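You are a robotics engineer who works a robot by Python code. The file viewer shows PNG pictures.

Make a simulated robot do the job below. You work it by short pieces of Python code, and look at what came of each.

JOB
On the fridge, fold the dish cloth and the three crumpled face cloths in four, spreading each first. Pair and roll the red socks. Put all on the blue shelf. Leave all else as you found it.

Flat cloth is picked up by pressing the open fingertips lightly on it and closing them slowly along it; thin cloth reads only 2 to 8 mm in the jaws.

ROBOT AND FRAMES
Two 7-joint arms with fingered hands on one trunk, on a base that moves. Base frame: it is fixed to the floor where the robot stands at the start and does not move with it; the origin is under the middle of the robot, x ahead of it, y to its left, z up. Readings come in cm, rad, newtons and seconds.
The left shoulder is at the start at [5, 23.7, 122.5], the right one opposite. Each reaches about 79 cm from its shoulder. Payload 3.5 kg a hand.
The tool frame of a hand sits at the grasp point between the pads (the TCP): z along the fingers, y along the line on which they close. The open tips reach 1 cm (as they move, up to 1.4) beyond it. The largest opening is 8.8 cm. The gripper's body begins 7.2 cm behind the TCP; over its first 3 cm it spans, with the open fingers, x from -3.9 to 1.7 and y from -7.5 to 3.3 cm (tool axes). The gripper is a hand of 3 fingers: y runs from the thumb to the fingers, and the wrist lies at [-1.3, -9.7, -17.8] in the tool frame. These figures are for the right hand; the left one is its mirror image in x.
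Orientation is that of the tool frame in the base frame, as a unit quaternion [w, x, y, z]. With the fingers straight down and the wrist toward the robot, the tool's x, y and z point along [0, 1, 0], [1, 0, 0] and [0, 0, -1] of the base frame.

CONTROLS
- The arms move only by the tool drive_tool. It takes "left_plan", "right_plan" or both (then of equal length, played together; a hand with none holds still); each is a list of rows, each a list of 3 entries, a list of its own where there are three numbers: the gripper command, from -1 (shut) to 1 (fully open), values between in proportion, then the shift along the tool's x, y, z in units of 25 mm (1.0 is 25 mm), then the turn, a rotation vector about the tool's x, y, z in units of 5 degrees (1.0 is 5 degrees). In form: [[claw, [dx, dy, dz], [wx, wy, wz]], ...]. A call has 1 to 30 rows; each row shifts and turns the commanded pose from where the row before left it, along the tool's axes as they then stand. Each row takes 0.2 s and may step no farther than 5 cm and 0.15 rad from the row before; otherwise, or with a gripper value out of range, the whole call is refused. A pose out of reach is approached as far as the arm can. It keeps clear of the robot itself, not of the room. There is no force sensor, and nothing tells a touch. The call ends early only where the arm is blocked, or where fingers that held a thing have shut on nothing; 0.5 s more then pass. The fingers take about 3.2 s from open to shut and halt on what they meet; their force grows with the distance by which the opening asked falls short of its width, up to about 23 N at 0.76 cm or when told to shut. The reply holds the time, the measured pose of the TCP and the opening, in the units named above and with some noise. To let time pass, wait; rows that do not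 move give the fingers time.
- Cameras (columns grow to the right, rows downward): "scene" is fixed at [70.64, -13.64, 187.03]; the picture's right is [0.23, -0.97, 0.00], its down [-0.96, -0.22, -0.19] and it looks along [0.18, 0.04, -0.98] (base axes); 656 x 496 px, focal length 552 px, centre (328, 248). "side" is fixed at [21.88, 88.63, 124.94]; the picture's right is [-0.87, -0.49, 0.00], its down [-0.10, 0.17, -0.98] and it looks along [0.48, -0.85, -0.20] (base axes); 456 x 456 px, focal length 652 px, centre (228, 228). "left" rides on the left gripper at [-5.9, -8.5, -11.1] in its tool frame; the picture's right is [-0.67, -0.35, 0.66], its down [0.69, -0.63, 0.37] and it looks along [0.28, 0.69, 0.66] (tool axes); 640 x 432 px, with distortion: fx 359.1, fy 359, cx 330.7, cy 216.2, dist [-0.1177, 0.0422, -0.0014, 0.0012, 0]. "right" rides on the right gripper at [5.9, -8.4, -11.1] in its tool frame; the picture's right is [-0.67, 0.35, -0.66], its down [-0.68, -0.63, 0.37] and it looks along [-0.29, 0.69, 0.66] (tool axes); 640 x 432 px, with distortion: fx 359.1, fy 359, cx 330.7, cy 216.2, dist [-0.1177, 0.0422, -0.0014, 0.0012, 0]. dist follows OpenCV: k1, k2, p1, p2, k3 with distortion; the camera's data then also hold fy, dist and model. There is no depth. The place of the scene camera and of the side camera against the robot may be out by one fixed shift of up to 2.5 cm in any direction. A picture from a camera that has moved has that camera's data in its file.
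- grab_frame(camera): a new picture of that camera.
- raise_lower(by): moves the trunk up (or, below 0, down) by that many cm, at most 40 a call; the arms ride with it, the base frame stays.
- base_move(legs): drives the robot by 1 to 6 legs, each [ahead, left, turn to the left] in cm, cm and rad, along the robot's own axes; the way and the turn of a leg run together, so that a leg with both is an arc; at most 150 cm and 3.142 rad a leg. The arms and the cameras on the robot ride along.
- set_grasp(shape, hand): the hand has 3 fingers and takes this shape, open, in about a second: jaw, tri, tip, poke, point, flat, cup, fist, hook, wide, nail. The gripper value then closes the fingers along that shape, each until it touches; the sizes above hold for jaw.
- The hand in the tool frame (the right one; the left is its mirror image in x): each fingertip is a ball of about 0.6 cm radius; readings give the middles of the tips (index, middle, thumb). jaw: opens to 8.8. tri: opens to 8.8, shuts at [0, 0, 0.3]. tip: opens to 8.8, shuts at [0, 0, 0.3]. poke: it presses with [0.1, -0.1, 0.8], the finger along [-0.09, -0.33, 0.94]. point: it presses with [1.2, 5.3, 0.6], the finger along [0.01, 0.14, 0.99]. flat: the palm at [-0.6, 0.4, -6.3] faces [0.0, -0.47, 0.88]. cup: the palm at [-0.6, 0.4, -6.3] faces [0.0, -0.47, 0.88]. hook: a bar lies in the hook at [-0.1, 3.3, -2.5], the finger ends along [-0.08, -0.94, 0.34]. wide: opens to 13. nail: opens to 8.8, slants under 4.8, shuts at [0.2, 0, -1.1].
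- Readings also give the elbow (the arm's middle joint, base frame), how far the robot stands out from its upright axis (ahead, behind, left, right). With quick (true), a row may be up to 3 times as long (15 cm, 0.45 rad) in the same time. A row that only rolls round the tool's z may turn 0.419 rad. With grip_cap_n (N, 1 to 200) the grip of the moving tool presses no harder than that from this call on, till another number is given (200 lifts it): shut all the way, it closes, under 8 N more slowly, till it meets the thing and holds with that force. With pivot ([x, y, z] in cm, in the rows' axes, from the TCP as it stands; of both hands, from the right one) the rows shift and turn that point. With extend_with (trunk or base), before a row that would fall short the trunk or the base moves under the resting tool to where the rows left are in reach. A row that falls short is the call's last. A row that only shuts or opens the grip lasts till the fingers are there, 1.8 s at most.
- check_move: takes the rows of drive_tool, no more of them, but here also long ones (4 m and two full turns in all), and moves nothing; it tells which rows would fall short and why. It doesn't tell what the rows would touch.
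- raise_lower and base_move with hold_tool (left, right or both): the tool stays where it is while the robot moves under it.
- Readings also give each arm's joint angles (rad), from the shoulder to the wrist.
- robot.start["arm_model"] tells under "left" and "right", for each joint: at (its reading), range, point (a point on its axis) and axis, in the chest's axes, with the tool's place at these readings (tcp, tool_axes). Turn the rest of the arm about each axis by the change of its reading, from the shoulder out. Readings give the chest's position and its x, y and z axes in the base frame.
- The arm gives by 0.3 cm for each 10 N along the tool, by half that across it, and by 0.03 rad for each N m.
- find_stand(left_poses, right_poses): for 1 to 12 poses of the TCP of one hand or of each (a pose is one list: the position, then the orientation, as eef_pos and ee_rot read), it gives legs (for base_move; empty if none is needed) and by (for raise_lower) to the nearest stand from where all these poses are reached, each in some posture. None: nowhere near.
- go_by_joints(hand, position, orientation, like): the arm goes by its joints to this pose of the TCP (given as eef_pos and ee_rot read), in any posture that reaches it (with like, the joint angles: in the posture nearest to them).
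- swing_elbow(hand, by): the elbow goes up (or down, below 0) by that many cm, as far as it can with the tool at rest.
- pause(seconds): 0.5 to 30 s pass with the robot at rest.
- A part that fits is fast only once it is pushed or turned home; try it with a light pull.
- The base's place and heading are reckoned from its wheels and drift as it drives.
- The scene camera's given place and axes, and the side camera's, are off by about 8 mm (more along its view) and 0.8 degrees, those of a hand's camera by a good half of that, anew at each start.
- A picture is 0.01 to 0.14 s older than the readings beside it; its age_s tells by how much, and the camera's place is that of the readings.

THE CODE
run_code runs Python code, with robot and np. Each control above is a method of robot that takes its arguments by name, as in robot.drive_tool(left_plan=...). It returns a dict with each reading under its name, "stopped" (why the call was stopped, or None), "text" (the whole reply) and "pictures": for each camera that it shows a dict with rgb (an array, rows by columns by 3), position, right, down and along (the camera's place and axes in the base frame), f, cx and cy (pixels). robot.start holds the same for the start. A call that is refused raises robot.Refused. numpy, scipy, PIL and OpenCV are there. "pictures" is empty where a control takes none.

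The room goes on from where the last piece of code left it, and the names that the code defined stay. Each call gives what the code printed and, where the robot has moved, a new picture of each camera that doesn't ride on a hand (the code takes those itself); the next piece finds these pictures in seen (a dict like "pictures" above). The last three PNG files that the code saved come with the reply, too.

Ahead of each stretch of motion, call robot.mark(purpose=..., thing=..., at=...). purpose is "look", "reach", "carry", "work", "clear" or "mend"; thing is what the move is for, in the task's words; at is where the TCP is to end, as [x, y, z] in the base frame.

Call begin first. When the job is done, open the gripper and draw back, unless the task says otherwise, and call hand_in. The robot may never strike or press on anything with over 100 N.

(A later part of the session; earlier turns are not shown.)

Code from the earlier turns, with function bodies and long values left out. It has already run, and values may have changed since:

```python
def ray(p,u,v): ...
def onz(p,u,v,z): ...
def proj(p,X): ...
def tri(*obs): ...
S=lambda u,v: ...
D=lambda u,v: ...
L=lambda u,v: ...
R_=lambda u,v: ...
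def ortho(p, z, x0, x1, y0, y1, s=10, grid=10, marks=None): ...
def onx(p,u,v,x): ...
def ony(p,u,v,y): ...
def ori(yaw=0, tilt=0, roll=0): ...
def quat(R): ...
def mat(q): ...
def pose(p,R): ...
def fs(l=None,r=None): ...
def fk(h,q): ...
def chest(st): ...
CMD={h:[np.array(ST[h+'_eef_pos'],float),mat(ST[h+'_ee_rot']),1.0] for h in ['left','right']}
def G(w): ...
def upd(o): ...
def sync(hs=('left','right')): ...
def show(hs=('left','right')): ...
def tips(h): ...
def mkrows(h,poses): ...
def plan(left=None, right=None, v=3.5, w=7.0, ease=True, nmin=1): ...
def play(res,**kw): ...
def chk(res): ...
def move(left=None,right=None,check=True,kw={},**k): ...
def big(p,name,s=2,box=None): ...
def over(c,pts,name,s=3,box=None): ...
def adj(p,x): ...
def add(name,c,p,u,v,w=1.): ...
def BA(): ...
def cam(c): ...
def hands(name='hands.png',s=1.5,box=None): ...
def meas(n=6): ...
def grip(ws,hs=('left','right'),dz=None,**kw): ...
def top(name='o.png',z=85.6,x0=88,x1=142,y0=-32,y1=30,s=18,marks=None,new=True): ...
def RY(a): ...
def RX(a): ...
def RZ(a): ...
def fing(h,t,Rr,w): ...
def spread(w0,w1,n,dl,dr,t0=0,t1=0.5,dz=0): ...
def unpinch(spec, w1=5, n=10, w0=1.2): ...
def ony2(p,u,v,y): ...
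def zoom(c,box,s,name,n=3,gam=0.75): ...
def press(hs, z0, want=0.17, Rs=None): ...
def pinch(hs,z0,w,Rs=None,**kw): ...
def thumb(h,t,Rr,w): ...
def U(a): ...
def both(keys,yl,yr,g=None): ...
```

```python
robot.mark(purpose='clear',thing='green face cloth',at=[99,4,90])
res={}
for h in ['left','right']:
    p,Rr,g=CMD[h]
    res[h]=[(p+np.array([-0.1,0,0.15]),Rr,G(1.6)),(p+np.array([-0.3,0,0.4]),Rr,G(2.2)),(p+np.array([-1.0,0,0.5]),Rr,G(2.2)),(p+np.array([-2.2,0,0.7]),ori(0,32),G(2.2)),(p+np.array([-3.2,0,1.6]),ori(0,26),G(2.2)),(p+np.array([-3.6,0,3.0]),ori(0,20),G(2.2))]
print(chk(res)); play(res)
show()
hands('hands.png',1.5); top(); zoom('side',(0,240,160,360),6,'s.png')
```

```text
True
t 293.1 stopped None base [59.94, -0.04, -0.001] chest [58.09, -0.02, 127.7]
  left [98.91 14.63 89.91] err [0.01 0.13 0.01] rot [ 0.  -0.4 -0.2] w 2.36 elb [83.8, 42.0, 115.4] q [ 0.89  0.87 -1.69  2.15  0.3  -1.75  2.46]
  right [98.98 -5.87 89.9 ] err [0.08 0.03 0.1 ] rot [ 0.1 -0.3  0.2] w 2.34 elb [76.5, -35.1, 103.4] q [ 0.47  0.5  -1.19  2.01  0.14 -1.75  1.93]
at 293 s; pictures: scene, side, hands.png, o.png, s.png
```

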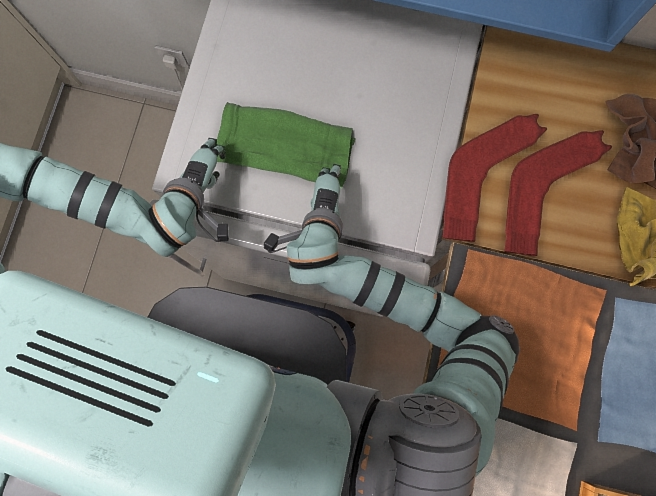

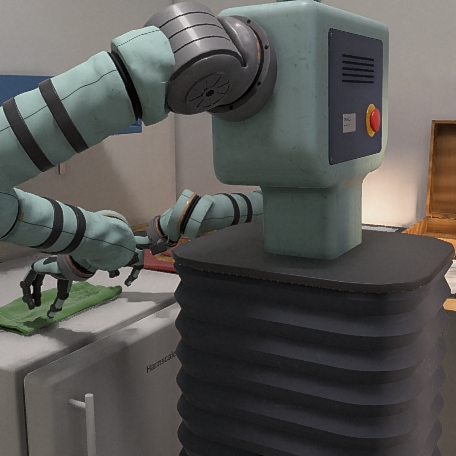

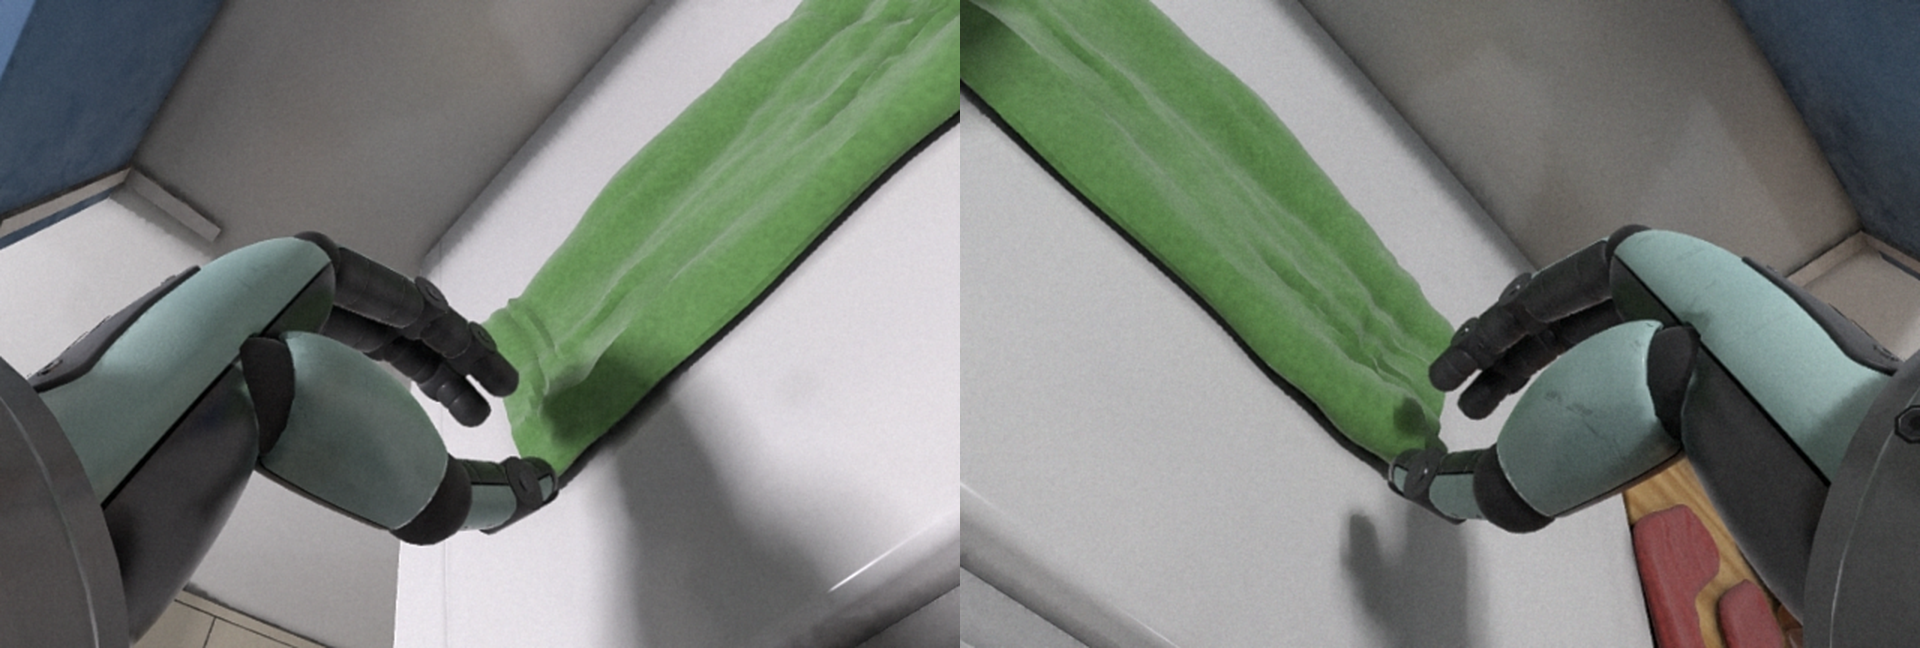

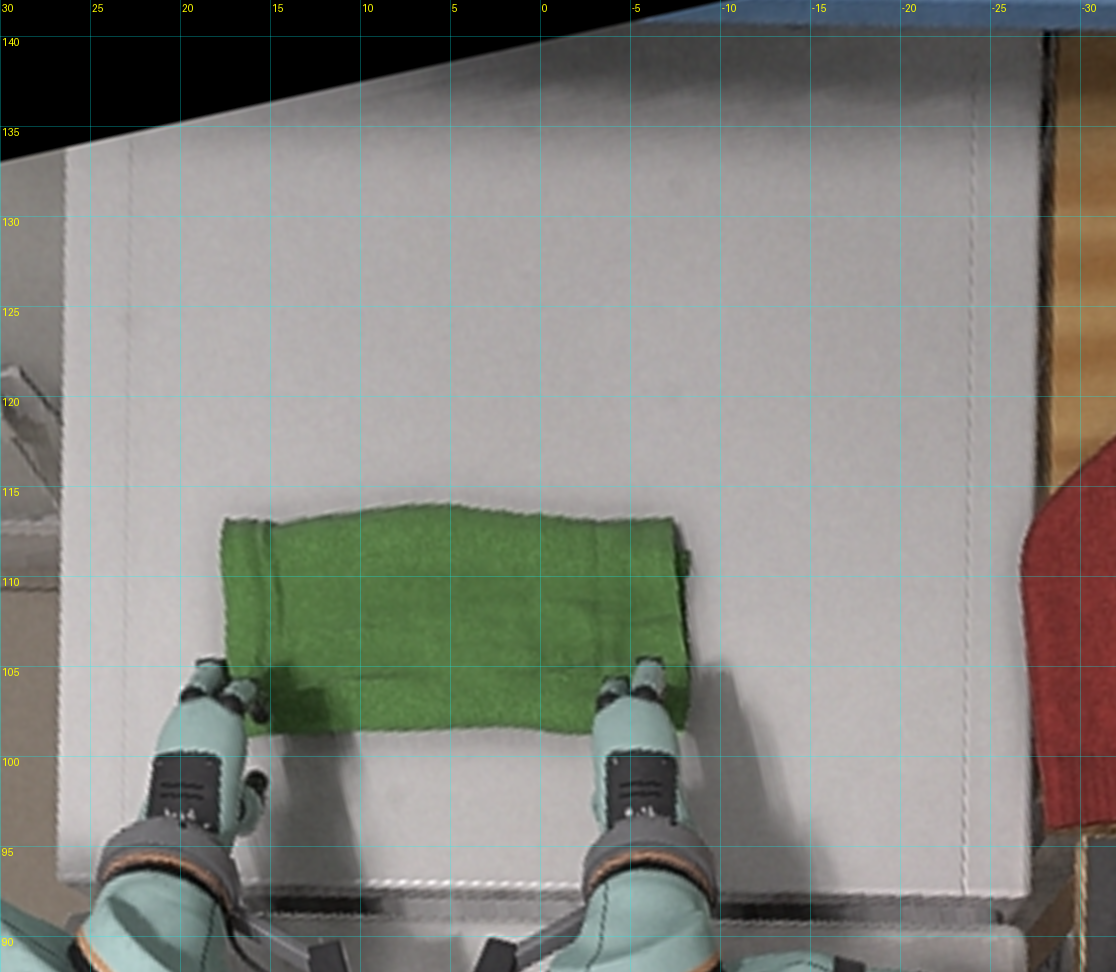

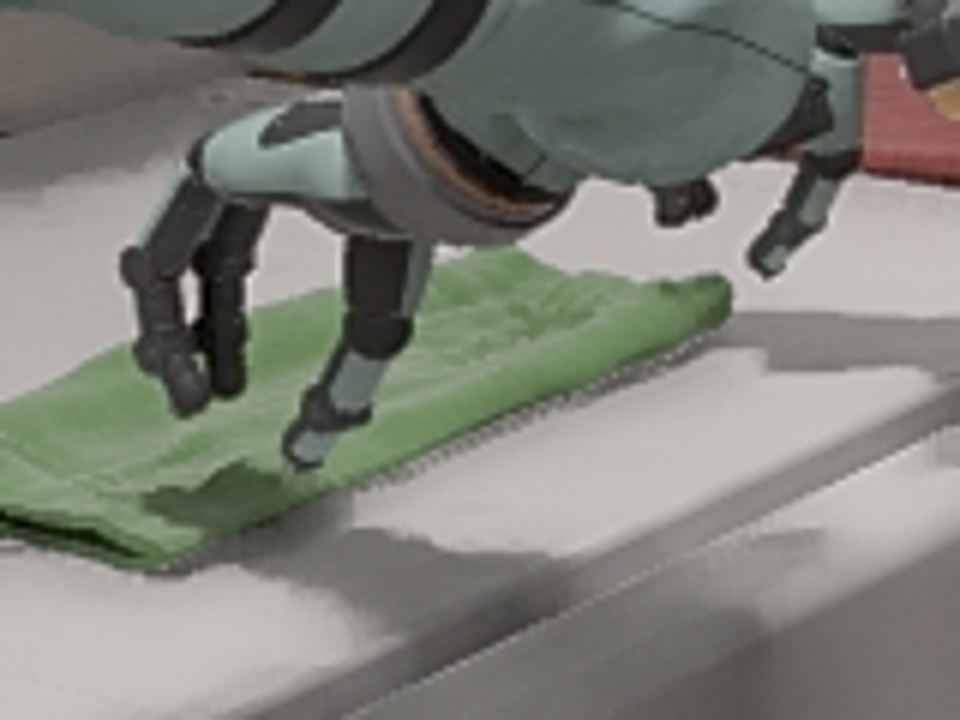

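```python
robot.mark(purpose='reach',thing='green face cloth',at=[107.8,4.8,88])
move(left=[((102,11,92),ori(-35,8),G(8.8)),((107.8,4.8,88.3),ori(-90,0.8),G(8.8))],
     right=[((100,-13,94),ori(0,12)),((102,-22,97),ori(0,5))],v=3,w=7)
show()
hands('hands.png',1.5); top()
```

```text
t 297.2 stopped None base [59.94, -0.04, -0.001] chest [58.18, -0.16, 127.67]
  left [107.79   4.89  88.41] err [-0.01  0.09  0.11] rot [ 0.2 -0.1  0.3] w 8.78 elb [93.8, 27.7, 127.3] q [ 1.54  0.5  -2.2   1.24 -0.11  0.52  1.26]
  right [101.98 -22.    97.12] err [-0.02  0.    0.12] rot [-0.2 -0.5  0.1] w 2.34 elb [75.8, -48.0, 114.7] q [ 0.53  1.05 -0.84  2.24  0.81 -1.54  1.67]
at 297 s; pictures: scene, side, hands.png, o.png
```

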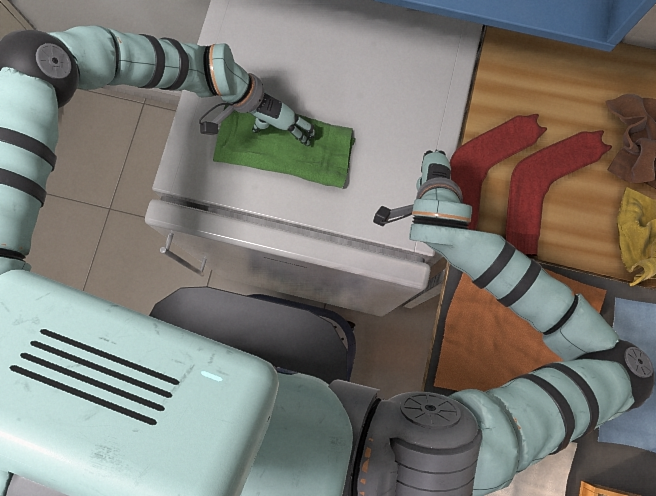

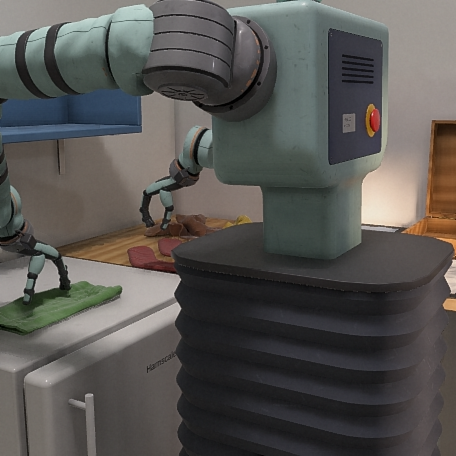

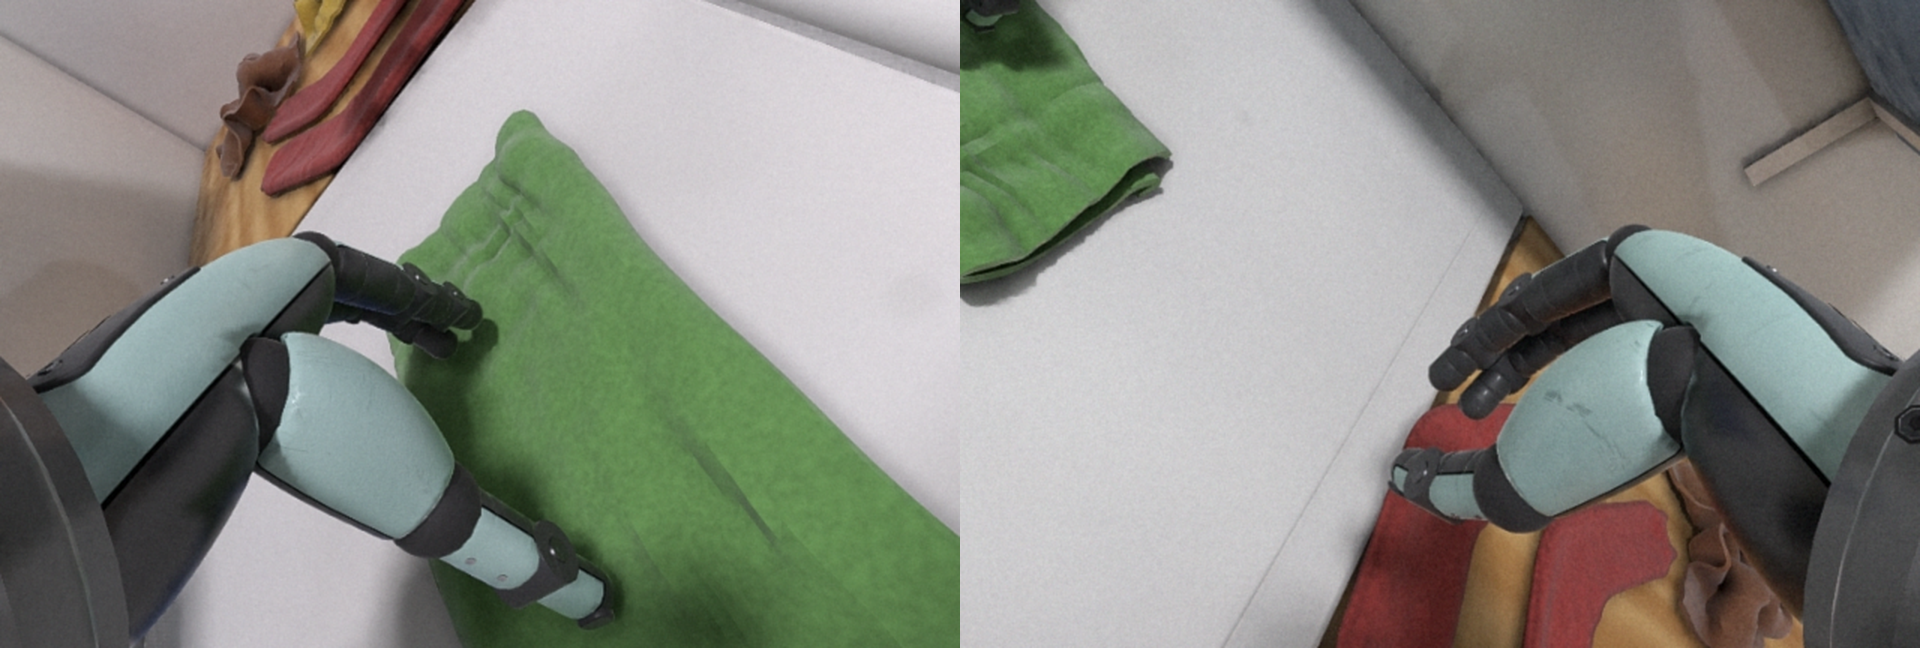

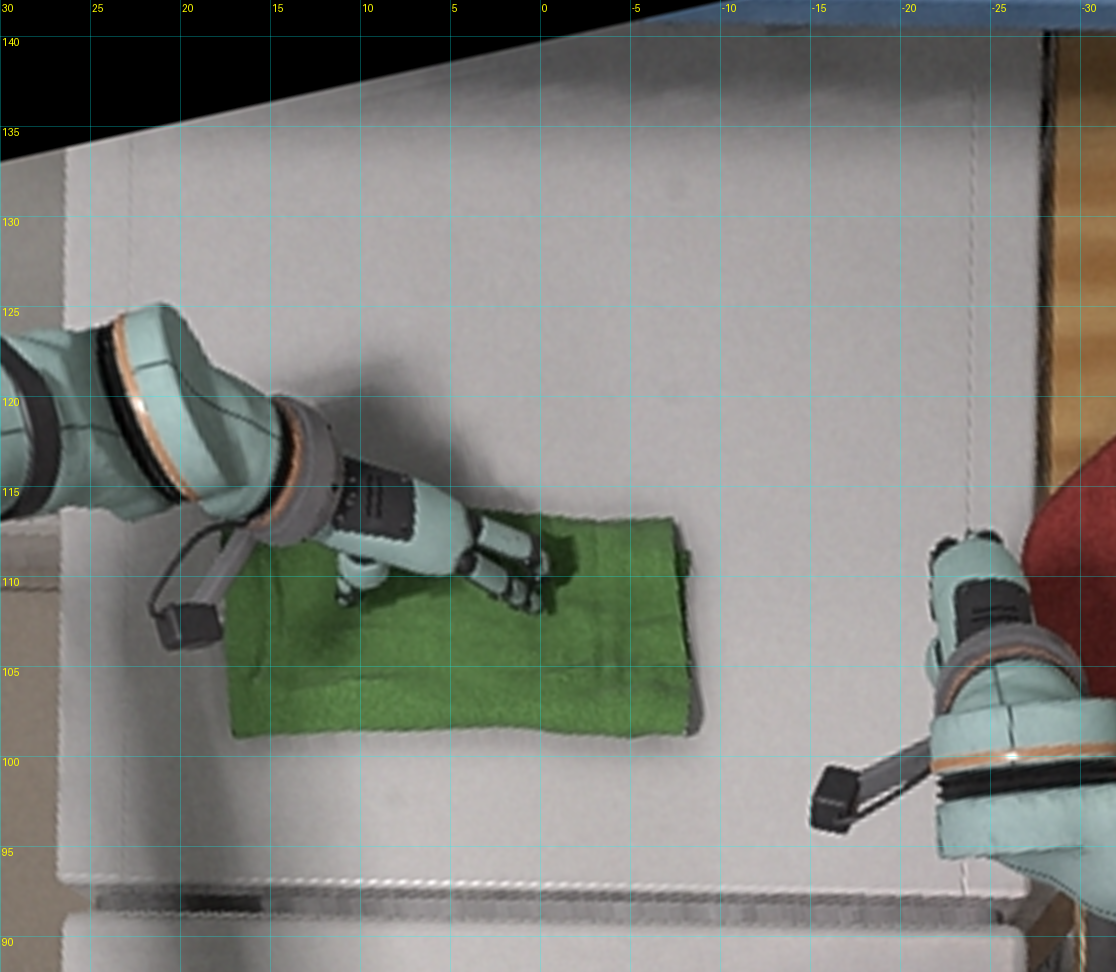

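```python
zoom('right',(0,0,220,220),5,'z.png',n=4,gam=0.6)
zoom('side',(0,270,140,345),8,'s.png',n=4)
```

```text
at 297 s; pictures: z.png, s.png
```

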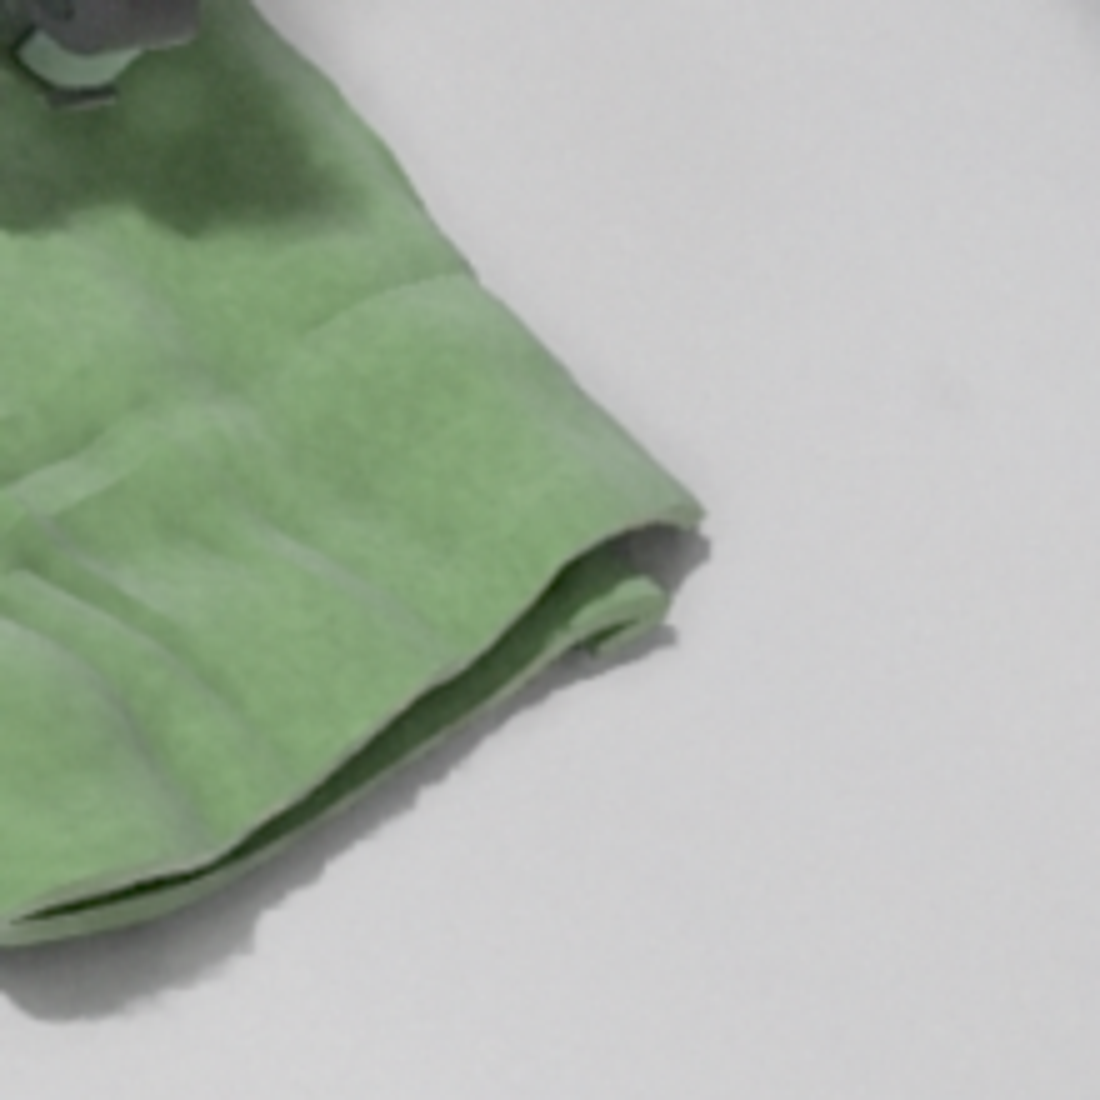

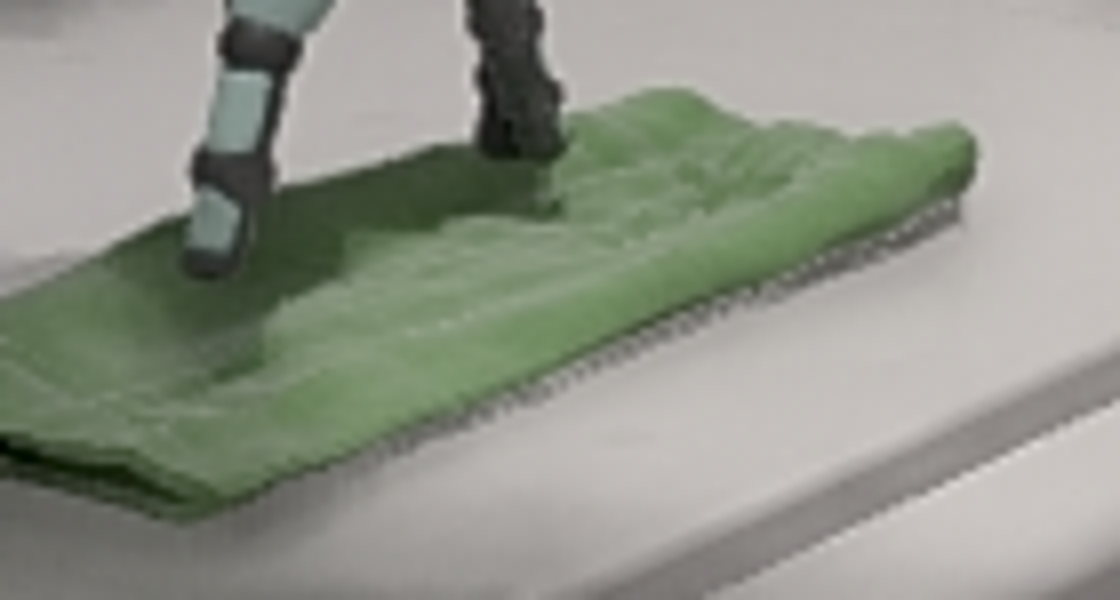

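```python
move(left=[((107.8,4.75,87.0),None)],v=1.2)
dz=press(['left'],86.15,want=0.22)
grip(list(np.arange(8.4,4.5,-0.4)),hs=['left'],dz=dz)
show(['left']); print(tips('left'))
hands('hands.png',1.5); zoom('side',(0,270,140,345),8,'s.png',n=4)
```

```text
press {'left': (86.41, np.float64(0.26))}
  tips left [[107.53, -0.25, 86.3], [108.8, -0.14, 86.14], [107.83, 9.91, 86.2]]
t 303.3 stopped None base [59.94, -0.04, -0.001] chest [58.06, -0.14, 127.68]
  left [107.93   4.81  86.49] err [0.13 0.06 0.42] rot [-0.  -0.3  0.1] w 4.98 elb [93.7, 27.3, 125.3] q [ 1.49  0.47 -2.18  1.17 -0.12  0.54  1.23]
[[107.39   1.75  86.28]
 [108.81   1.7   86.28]
 [107.91   8.1   86.24]]
at 304 s; pictures: scene, side, hands.png, s.png
```

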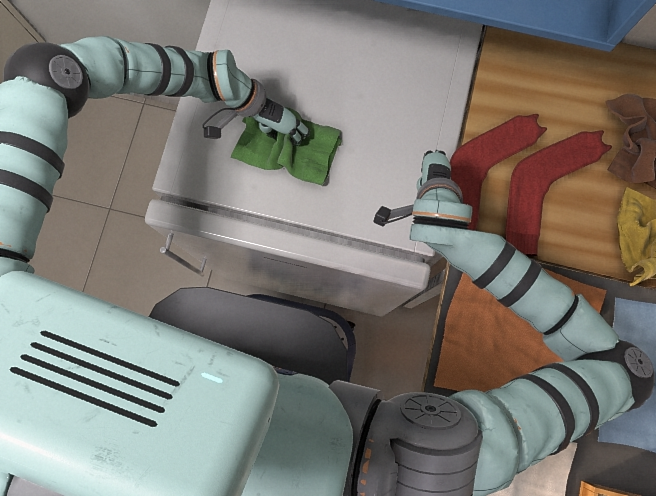

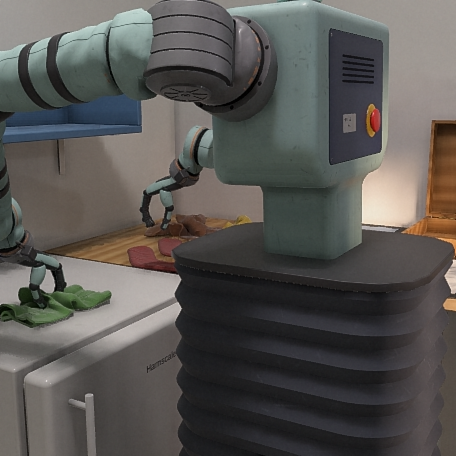

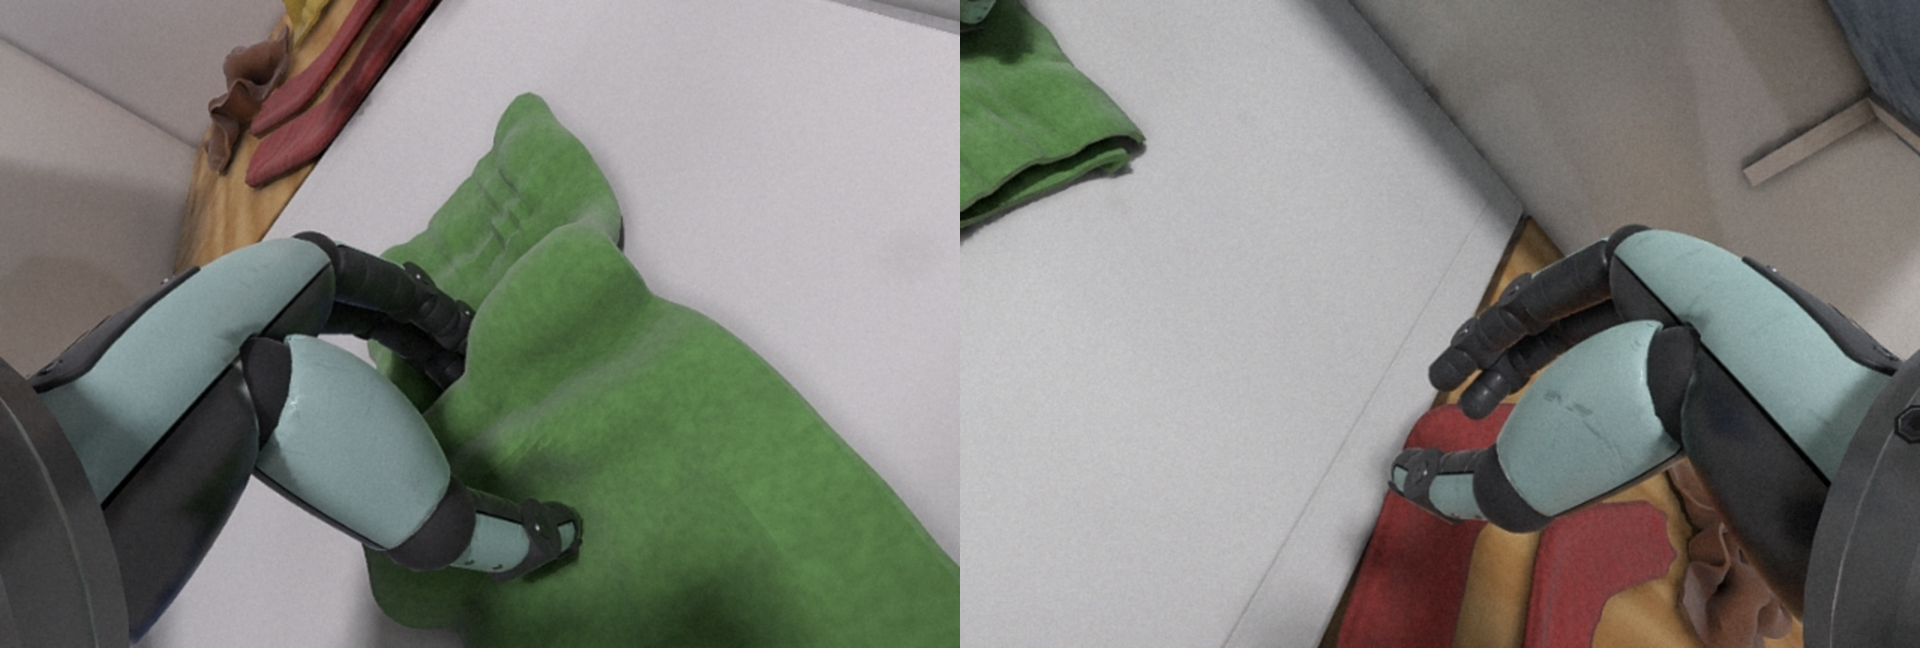

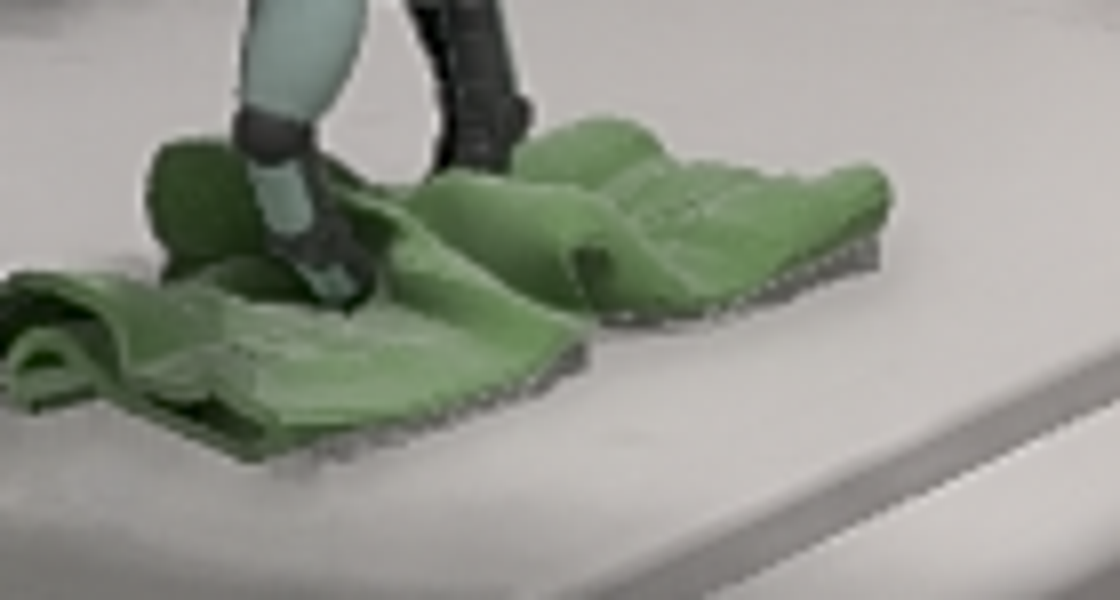

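```python
grip(list(np.arange(4.4,1.5,-0.4))+[0,0],hs=['left'])
show(['left']); print(tips('left'))
robot.mark(purpose='work',thing='green face cloth',at=[103,11,100.5])
move(left=[((107.8,4.75,88),None),((106.5,6.5,95),ori(-90,5)),((103,11,100.5),ori(-90,10))],v=2,w=5)
show(['left'])
hands('hands.png',1.5); zoom('side',(0,190,150,345),6,'s.png',n=4)
```

```text
t 307.9 stopped None base [59.94, -0.04, -0.001] chest [58.1, -0.19, 127.68]
  left [107.98   4.75  86.47] err [0.18 0.   0.4 ] rot [-0.  -0.3  0.1] w 1.34 elb [93.7, 27.3, 125.2] q [ 1.49  0.47 -2.18  1.17 -0.12  0.54  1.23]
[[107.32   3.52  86.19]
 [108.74   3.48  86.28]
 [107.8    5.73  86.34]]
t 310.7 stopped None base [59.94, -0.04, -0.001] chest [58.14, -0.07, 127.67]
  left [102.96  11.12 100.61] err [-0.04  0.12  0.11] rot [-0.1 -0.2  0.1] w 0.7 elb [89.1, 39.0, 136.0] q [ 1.71  0.98 -2.15  1.75 -0.12  0.53  1.18]
at 311 s; pictures: scene, side, hands.png, s.png
```

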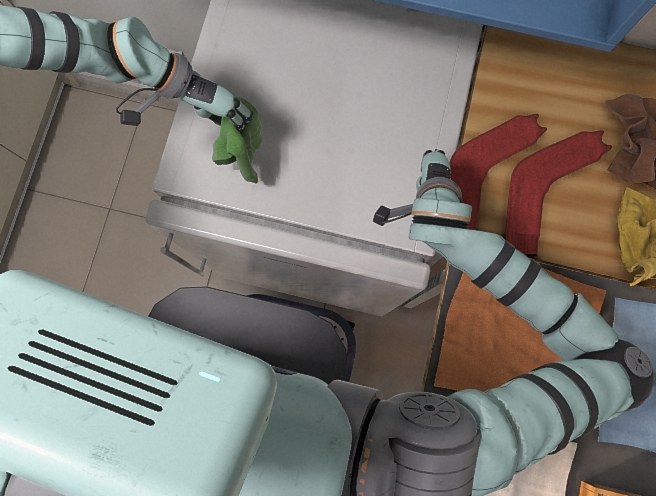

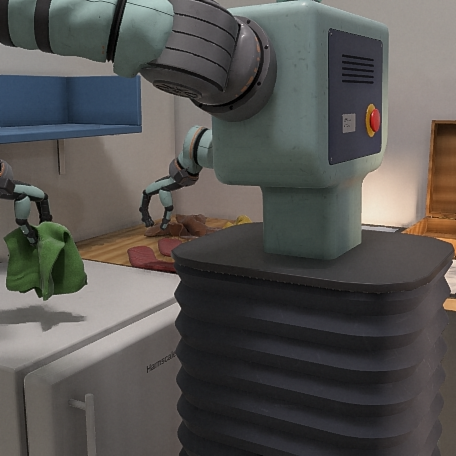

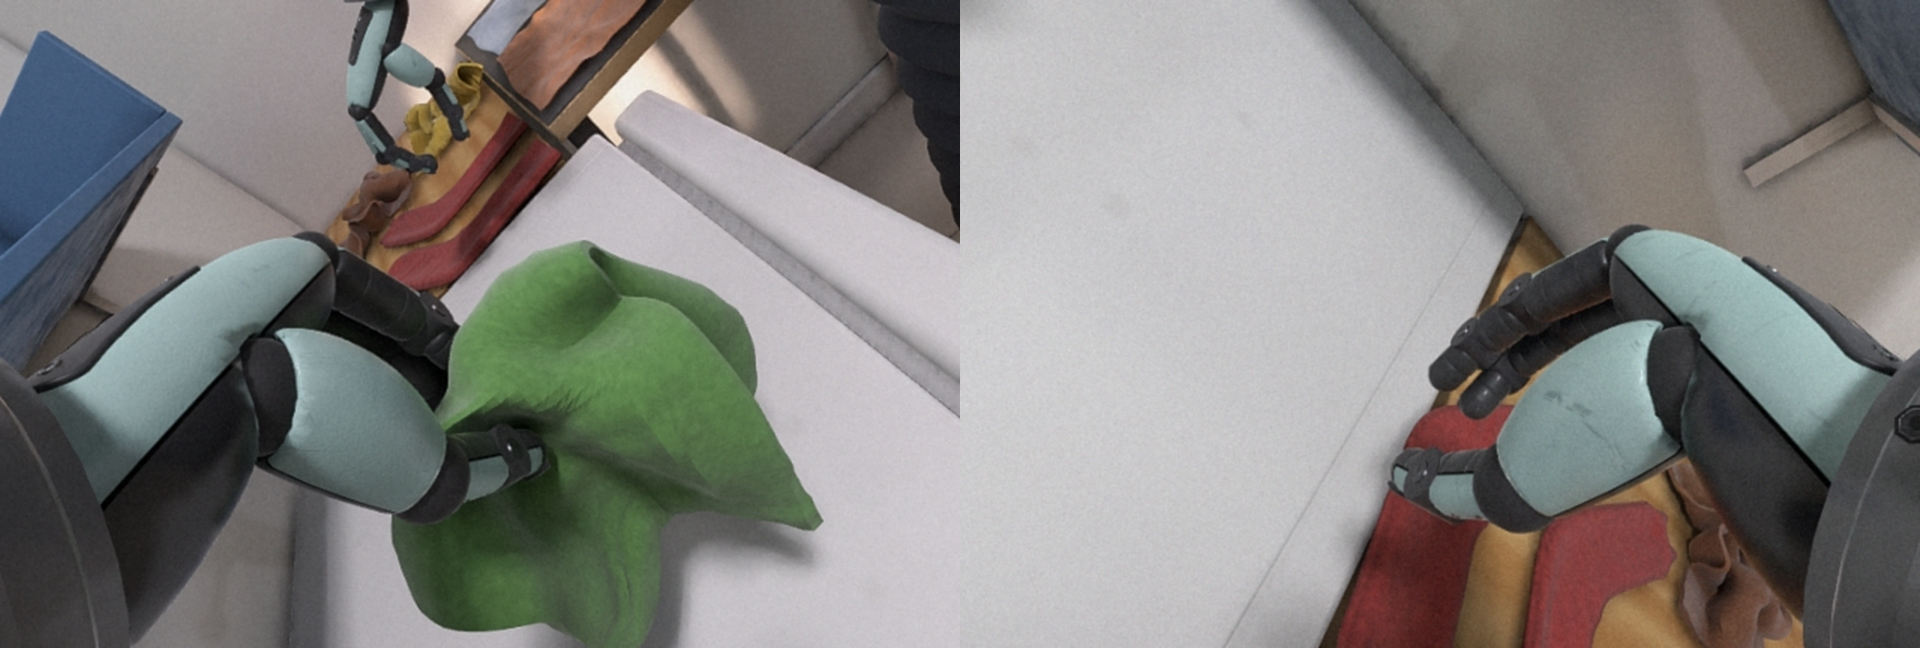

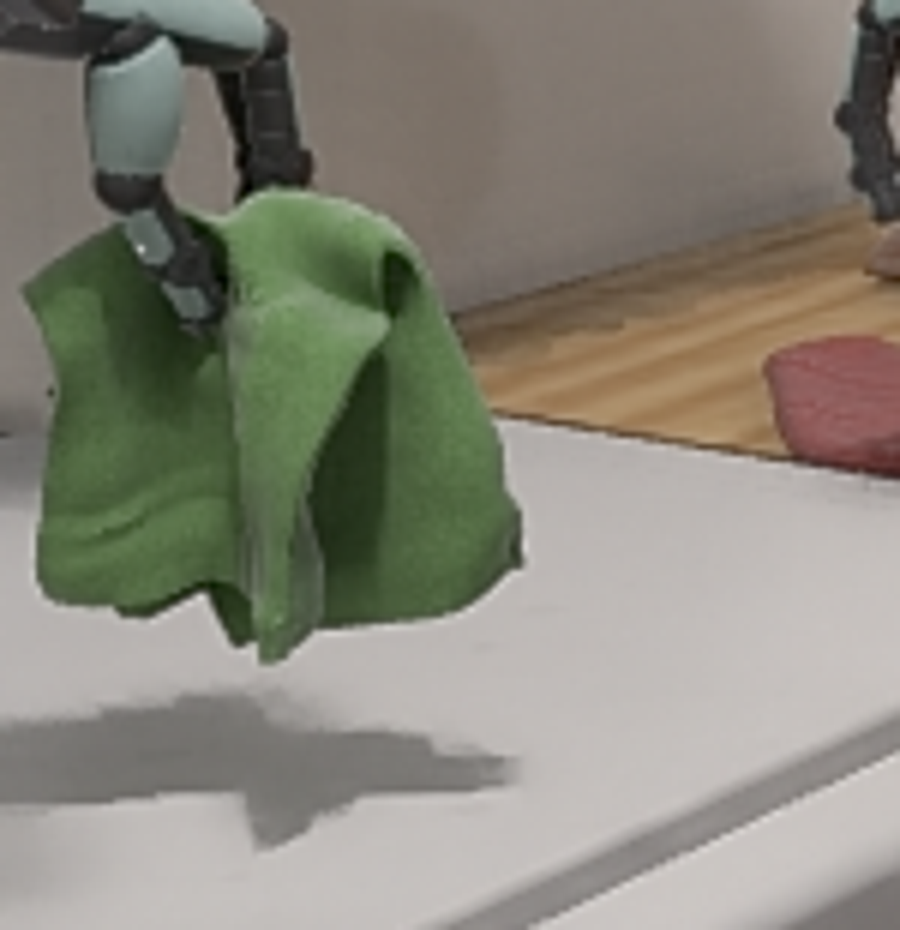

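```python
robot.mark(purpose='work',thing='green face cloth',at=[104,-2,87])
move(left=[((103.3,10,97),ori(-90,-5)),((104,5.5,94),ori(-90,-18)),((104,0,89.3),ori(-90,-32)),((104,-2,87.2),ori(-90,-38))],v=1.8,w=5)
show(['left'])
hands('hands.png',1.5); zoom('side',(0,230,170,345),6,'s.png',n=4); top()
```

```text
t 316.3 stopped None base [59.94, -0.04, -0.001] chest [58.13, -0.24, 127.74]
  left [104.07  -1.91  87.27] err [0.07 0.09 0.07] rot [ 0.  -0.4  0.1] w 0.68 elb [92.1, 17.2, 120.3] q [ 1.38  0.12 -1.7   0.98 -1.97  1.32  2.37]
at 316 s; pictures: scene, side, hands.png, s.png, o.png
```

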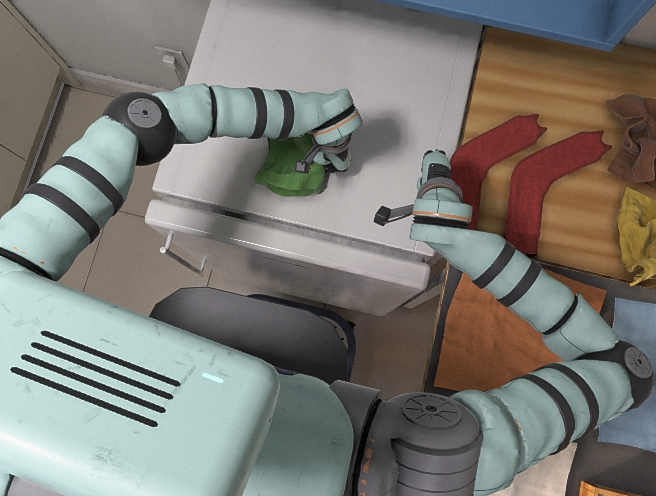

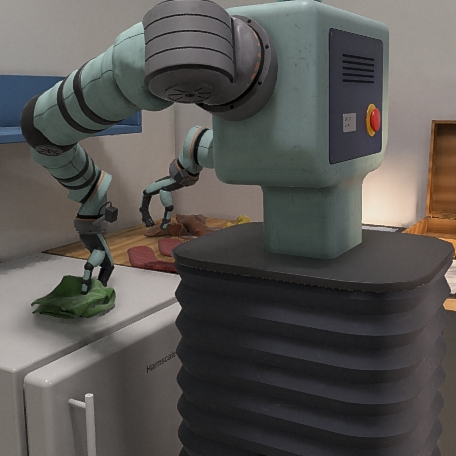

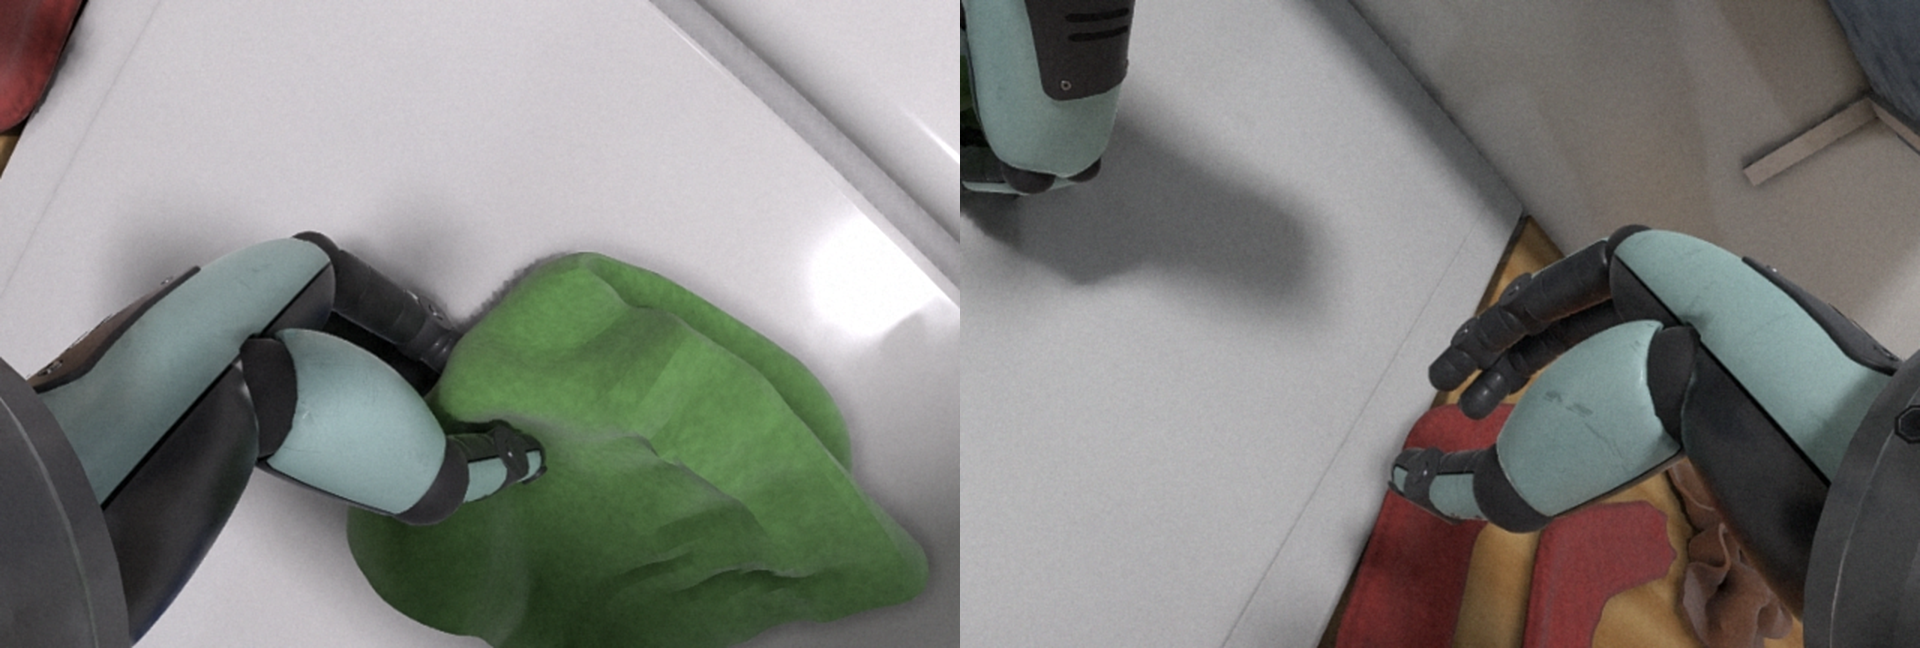

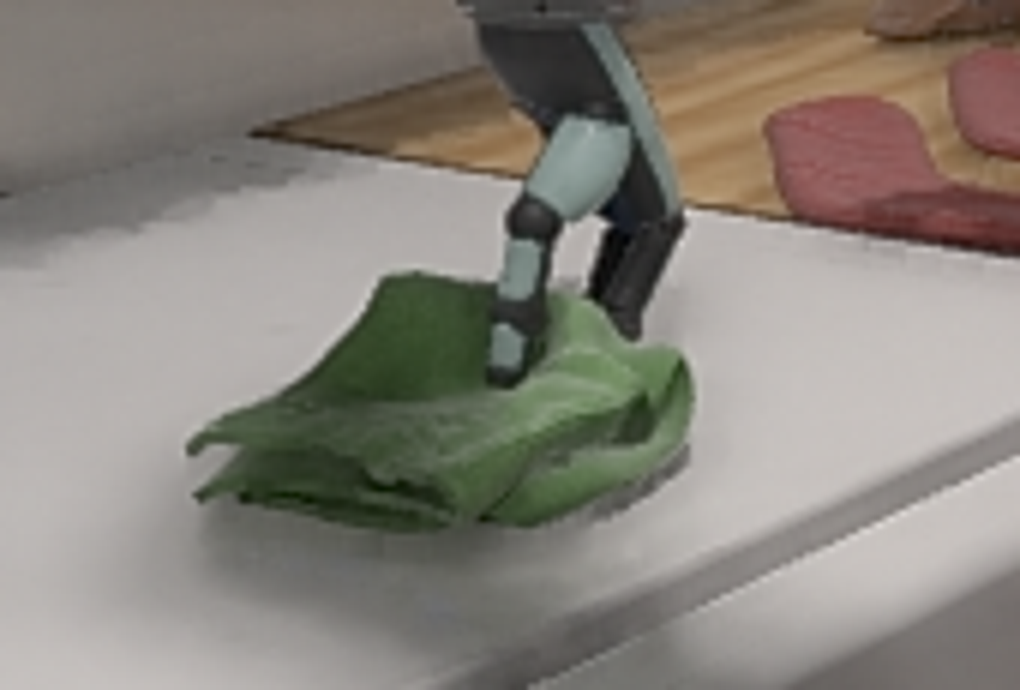

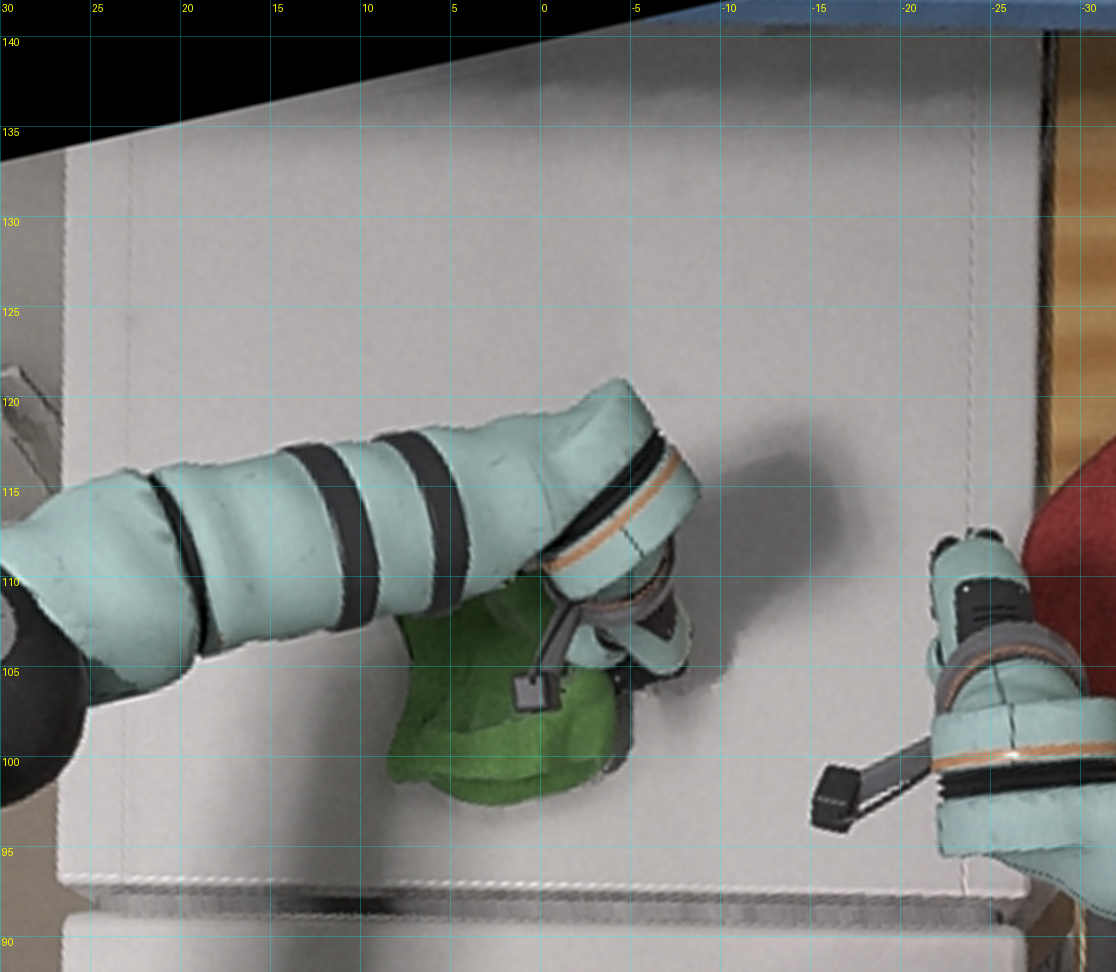

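```python
robot.mark(purpose='mend',thing='green face cloth',at=[104.5,3,91])
move(left=[((104.3,0,90),ori(-90,-20)),((104.5,3,91),ori(-90,0))],v=1.8,w=6)
show(['left'])
hands('hands.png',1.5); zoom('side',(0,230,170,345),6,'s.png',n=4); top()
```

```text
t 318.9 stopped None base [59.94, -0.04, -0.001] chest [58.15, -0.13, 127.73]
  left [104.49   3.03  91.12] err [-0.01  0.03  0.12] rot [ 0.2 -0.2 -0. ] w 0.48 elb [89.4, 35.0, 117.5] q [ 1.07  0.66 -1.32  1.47 -1.72  0.91  2.15]
at 319 s; pictures: scene, side, hands.png, s.png, o.png
```

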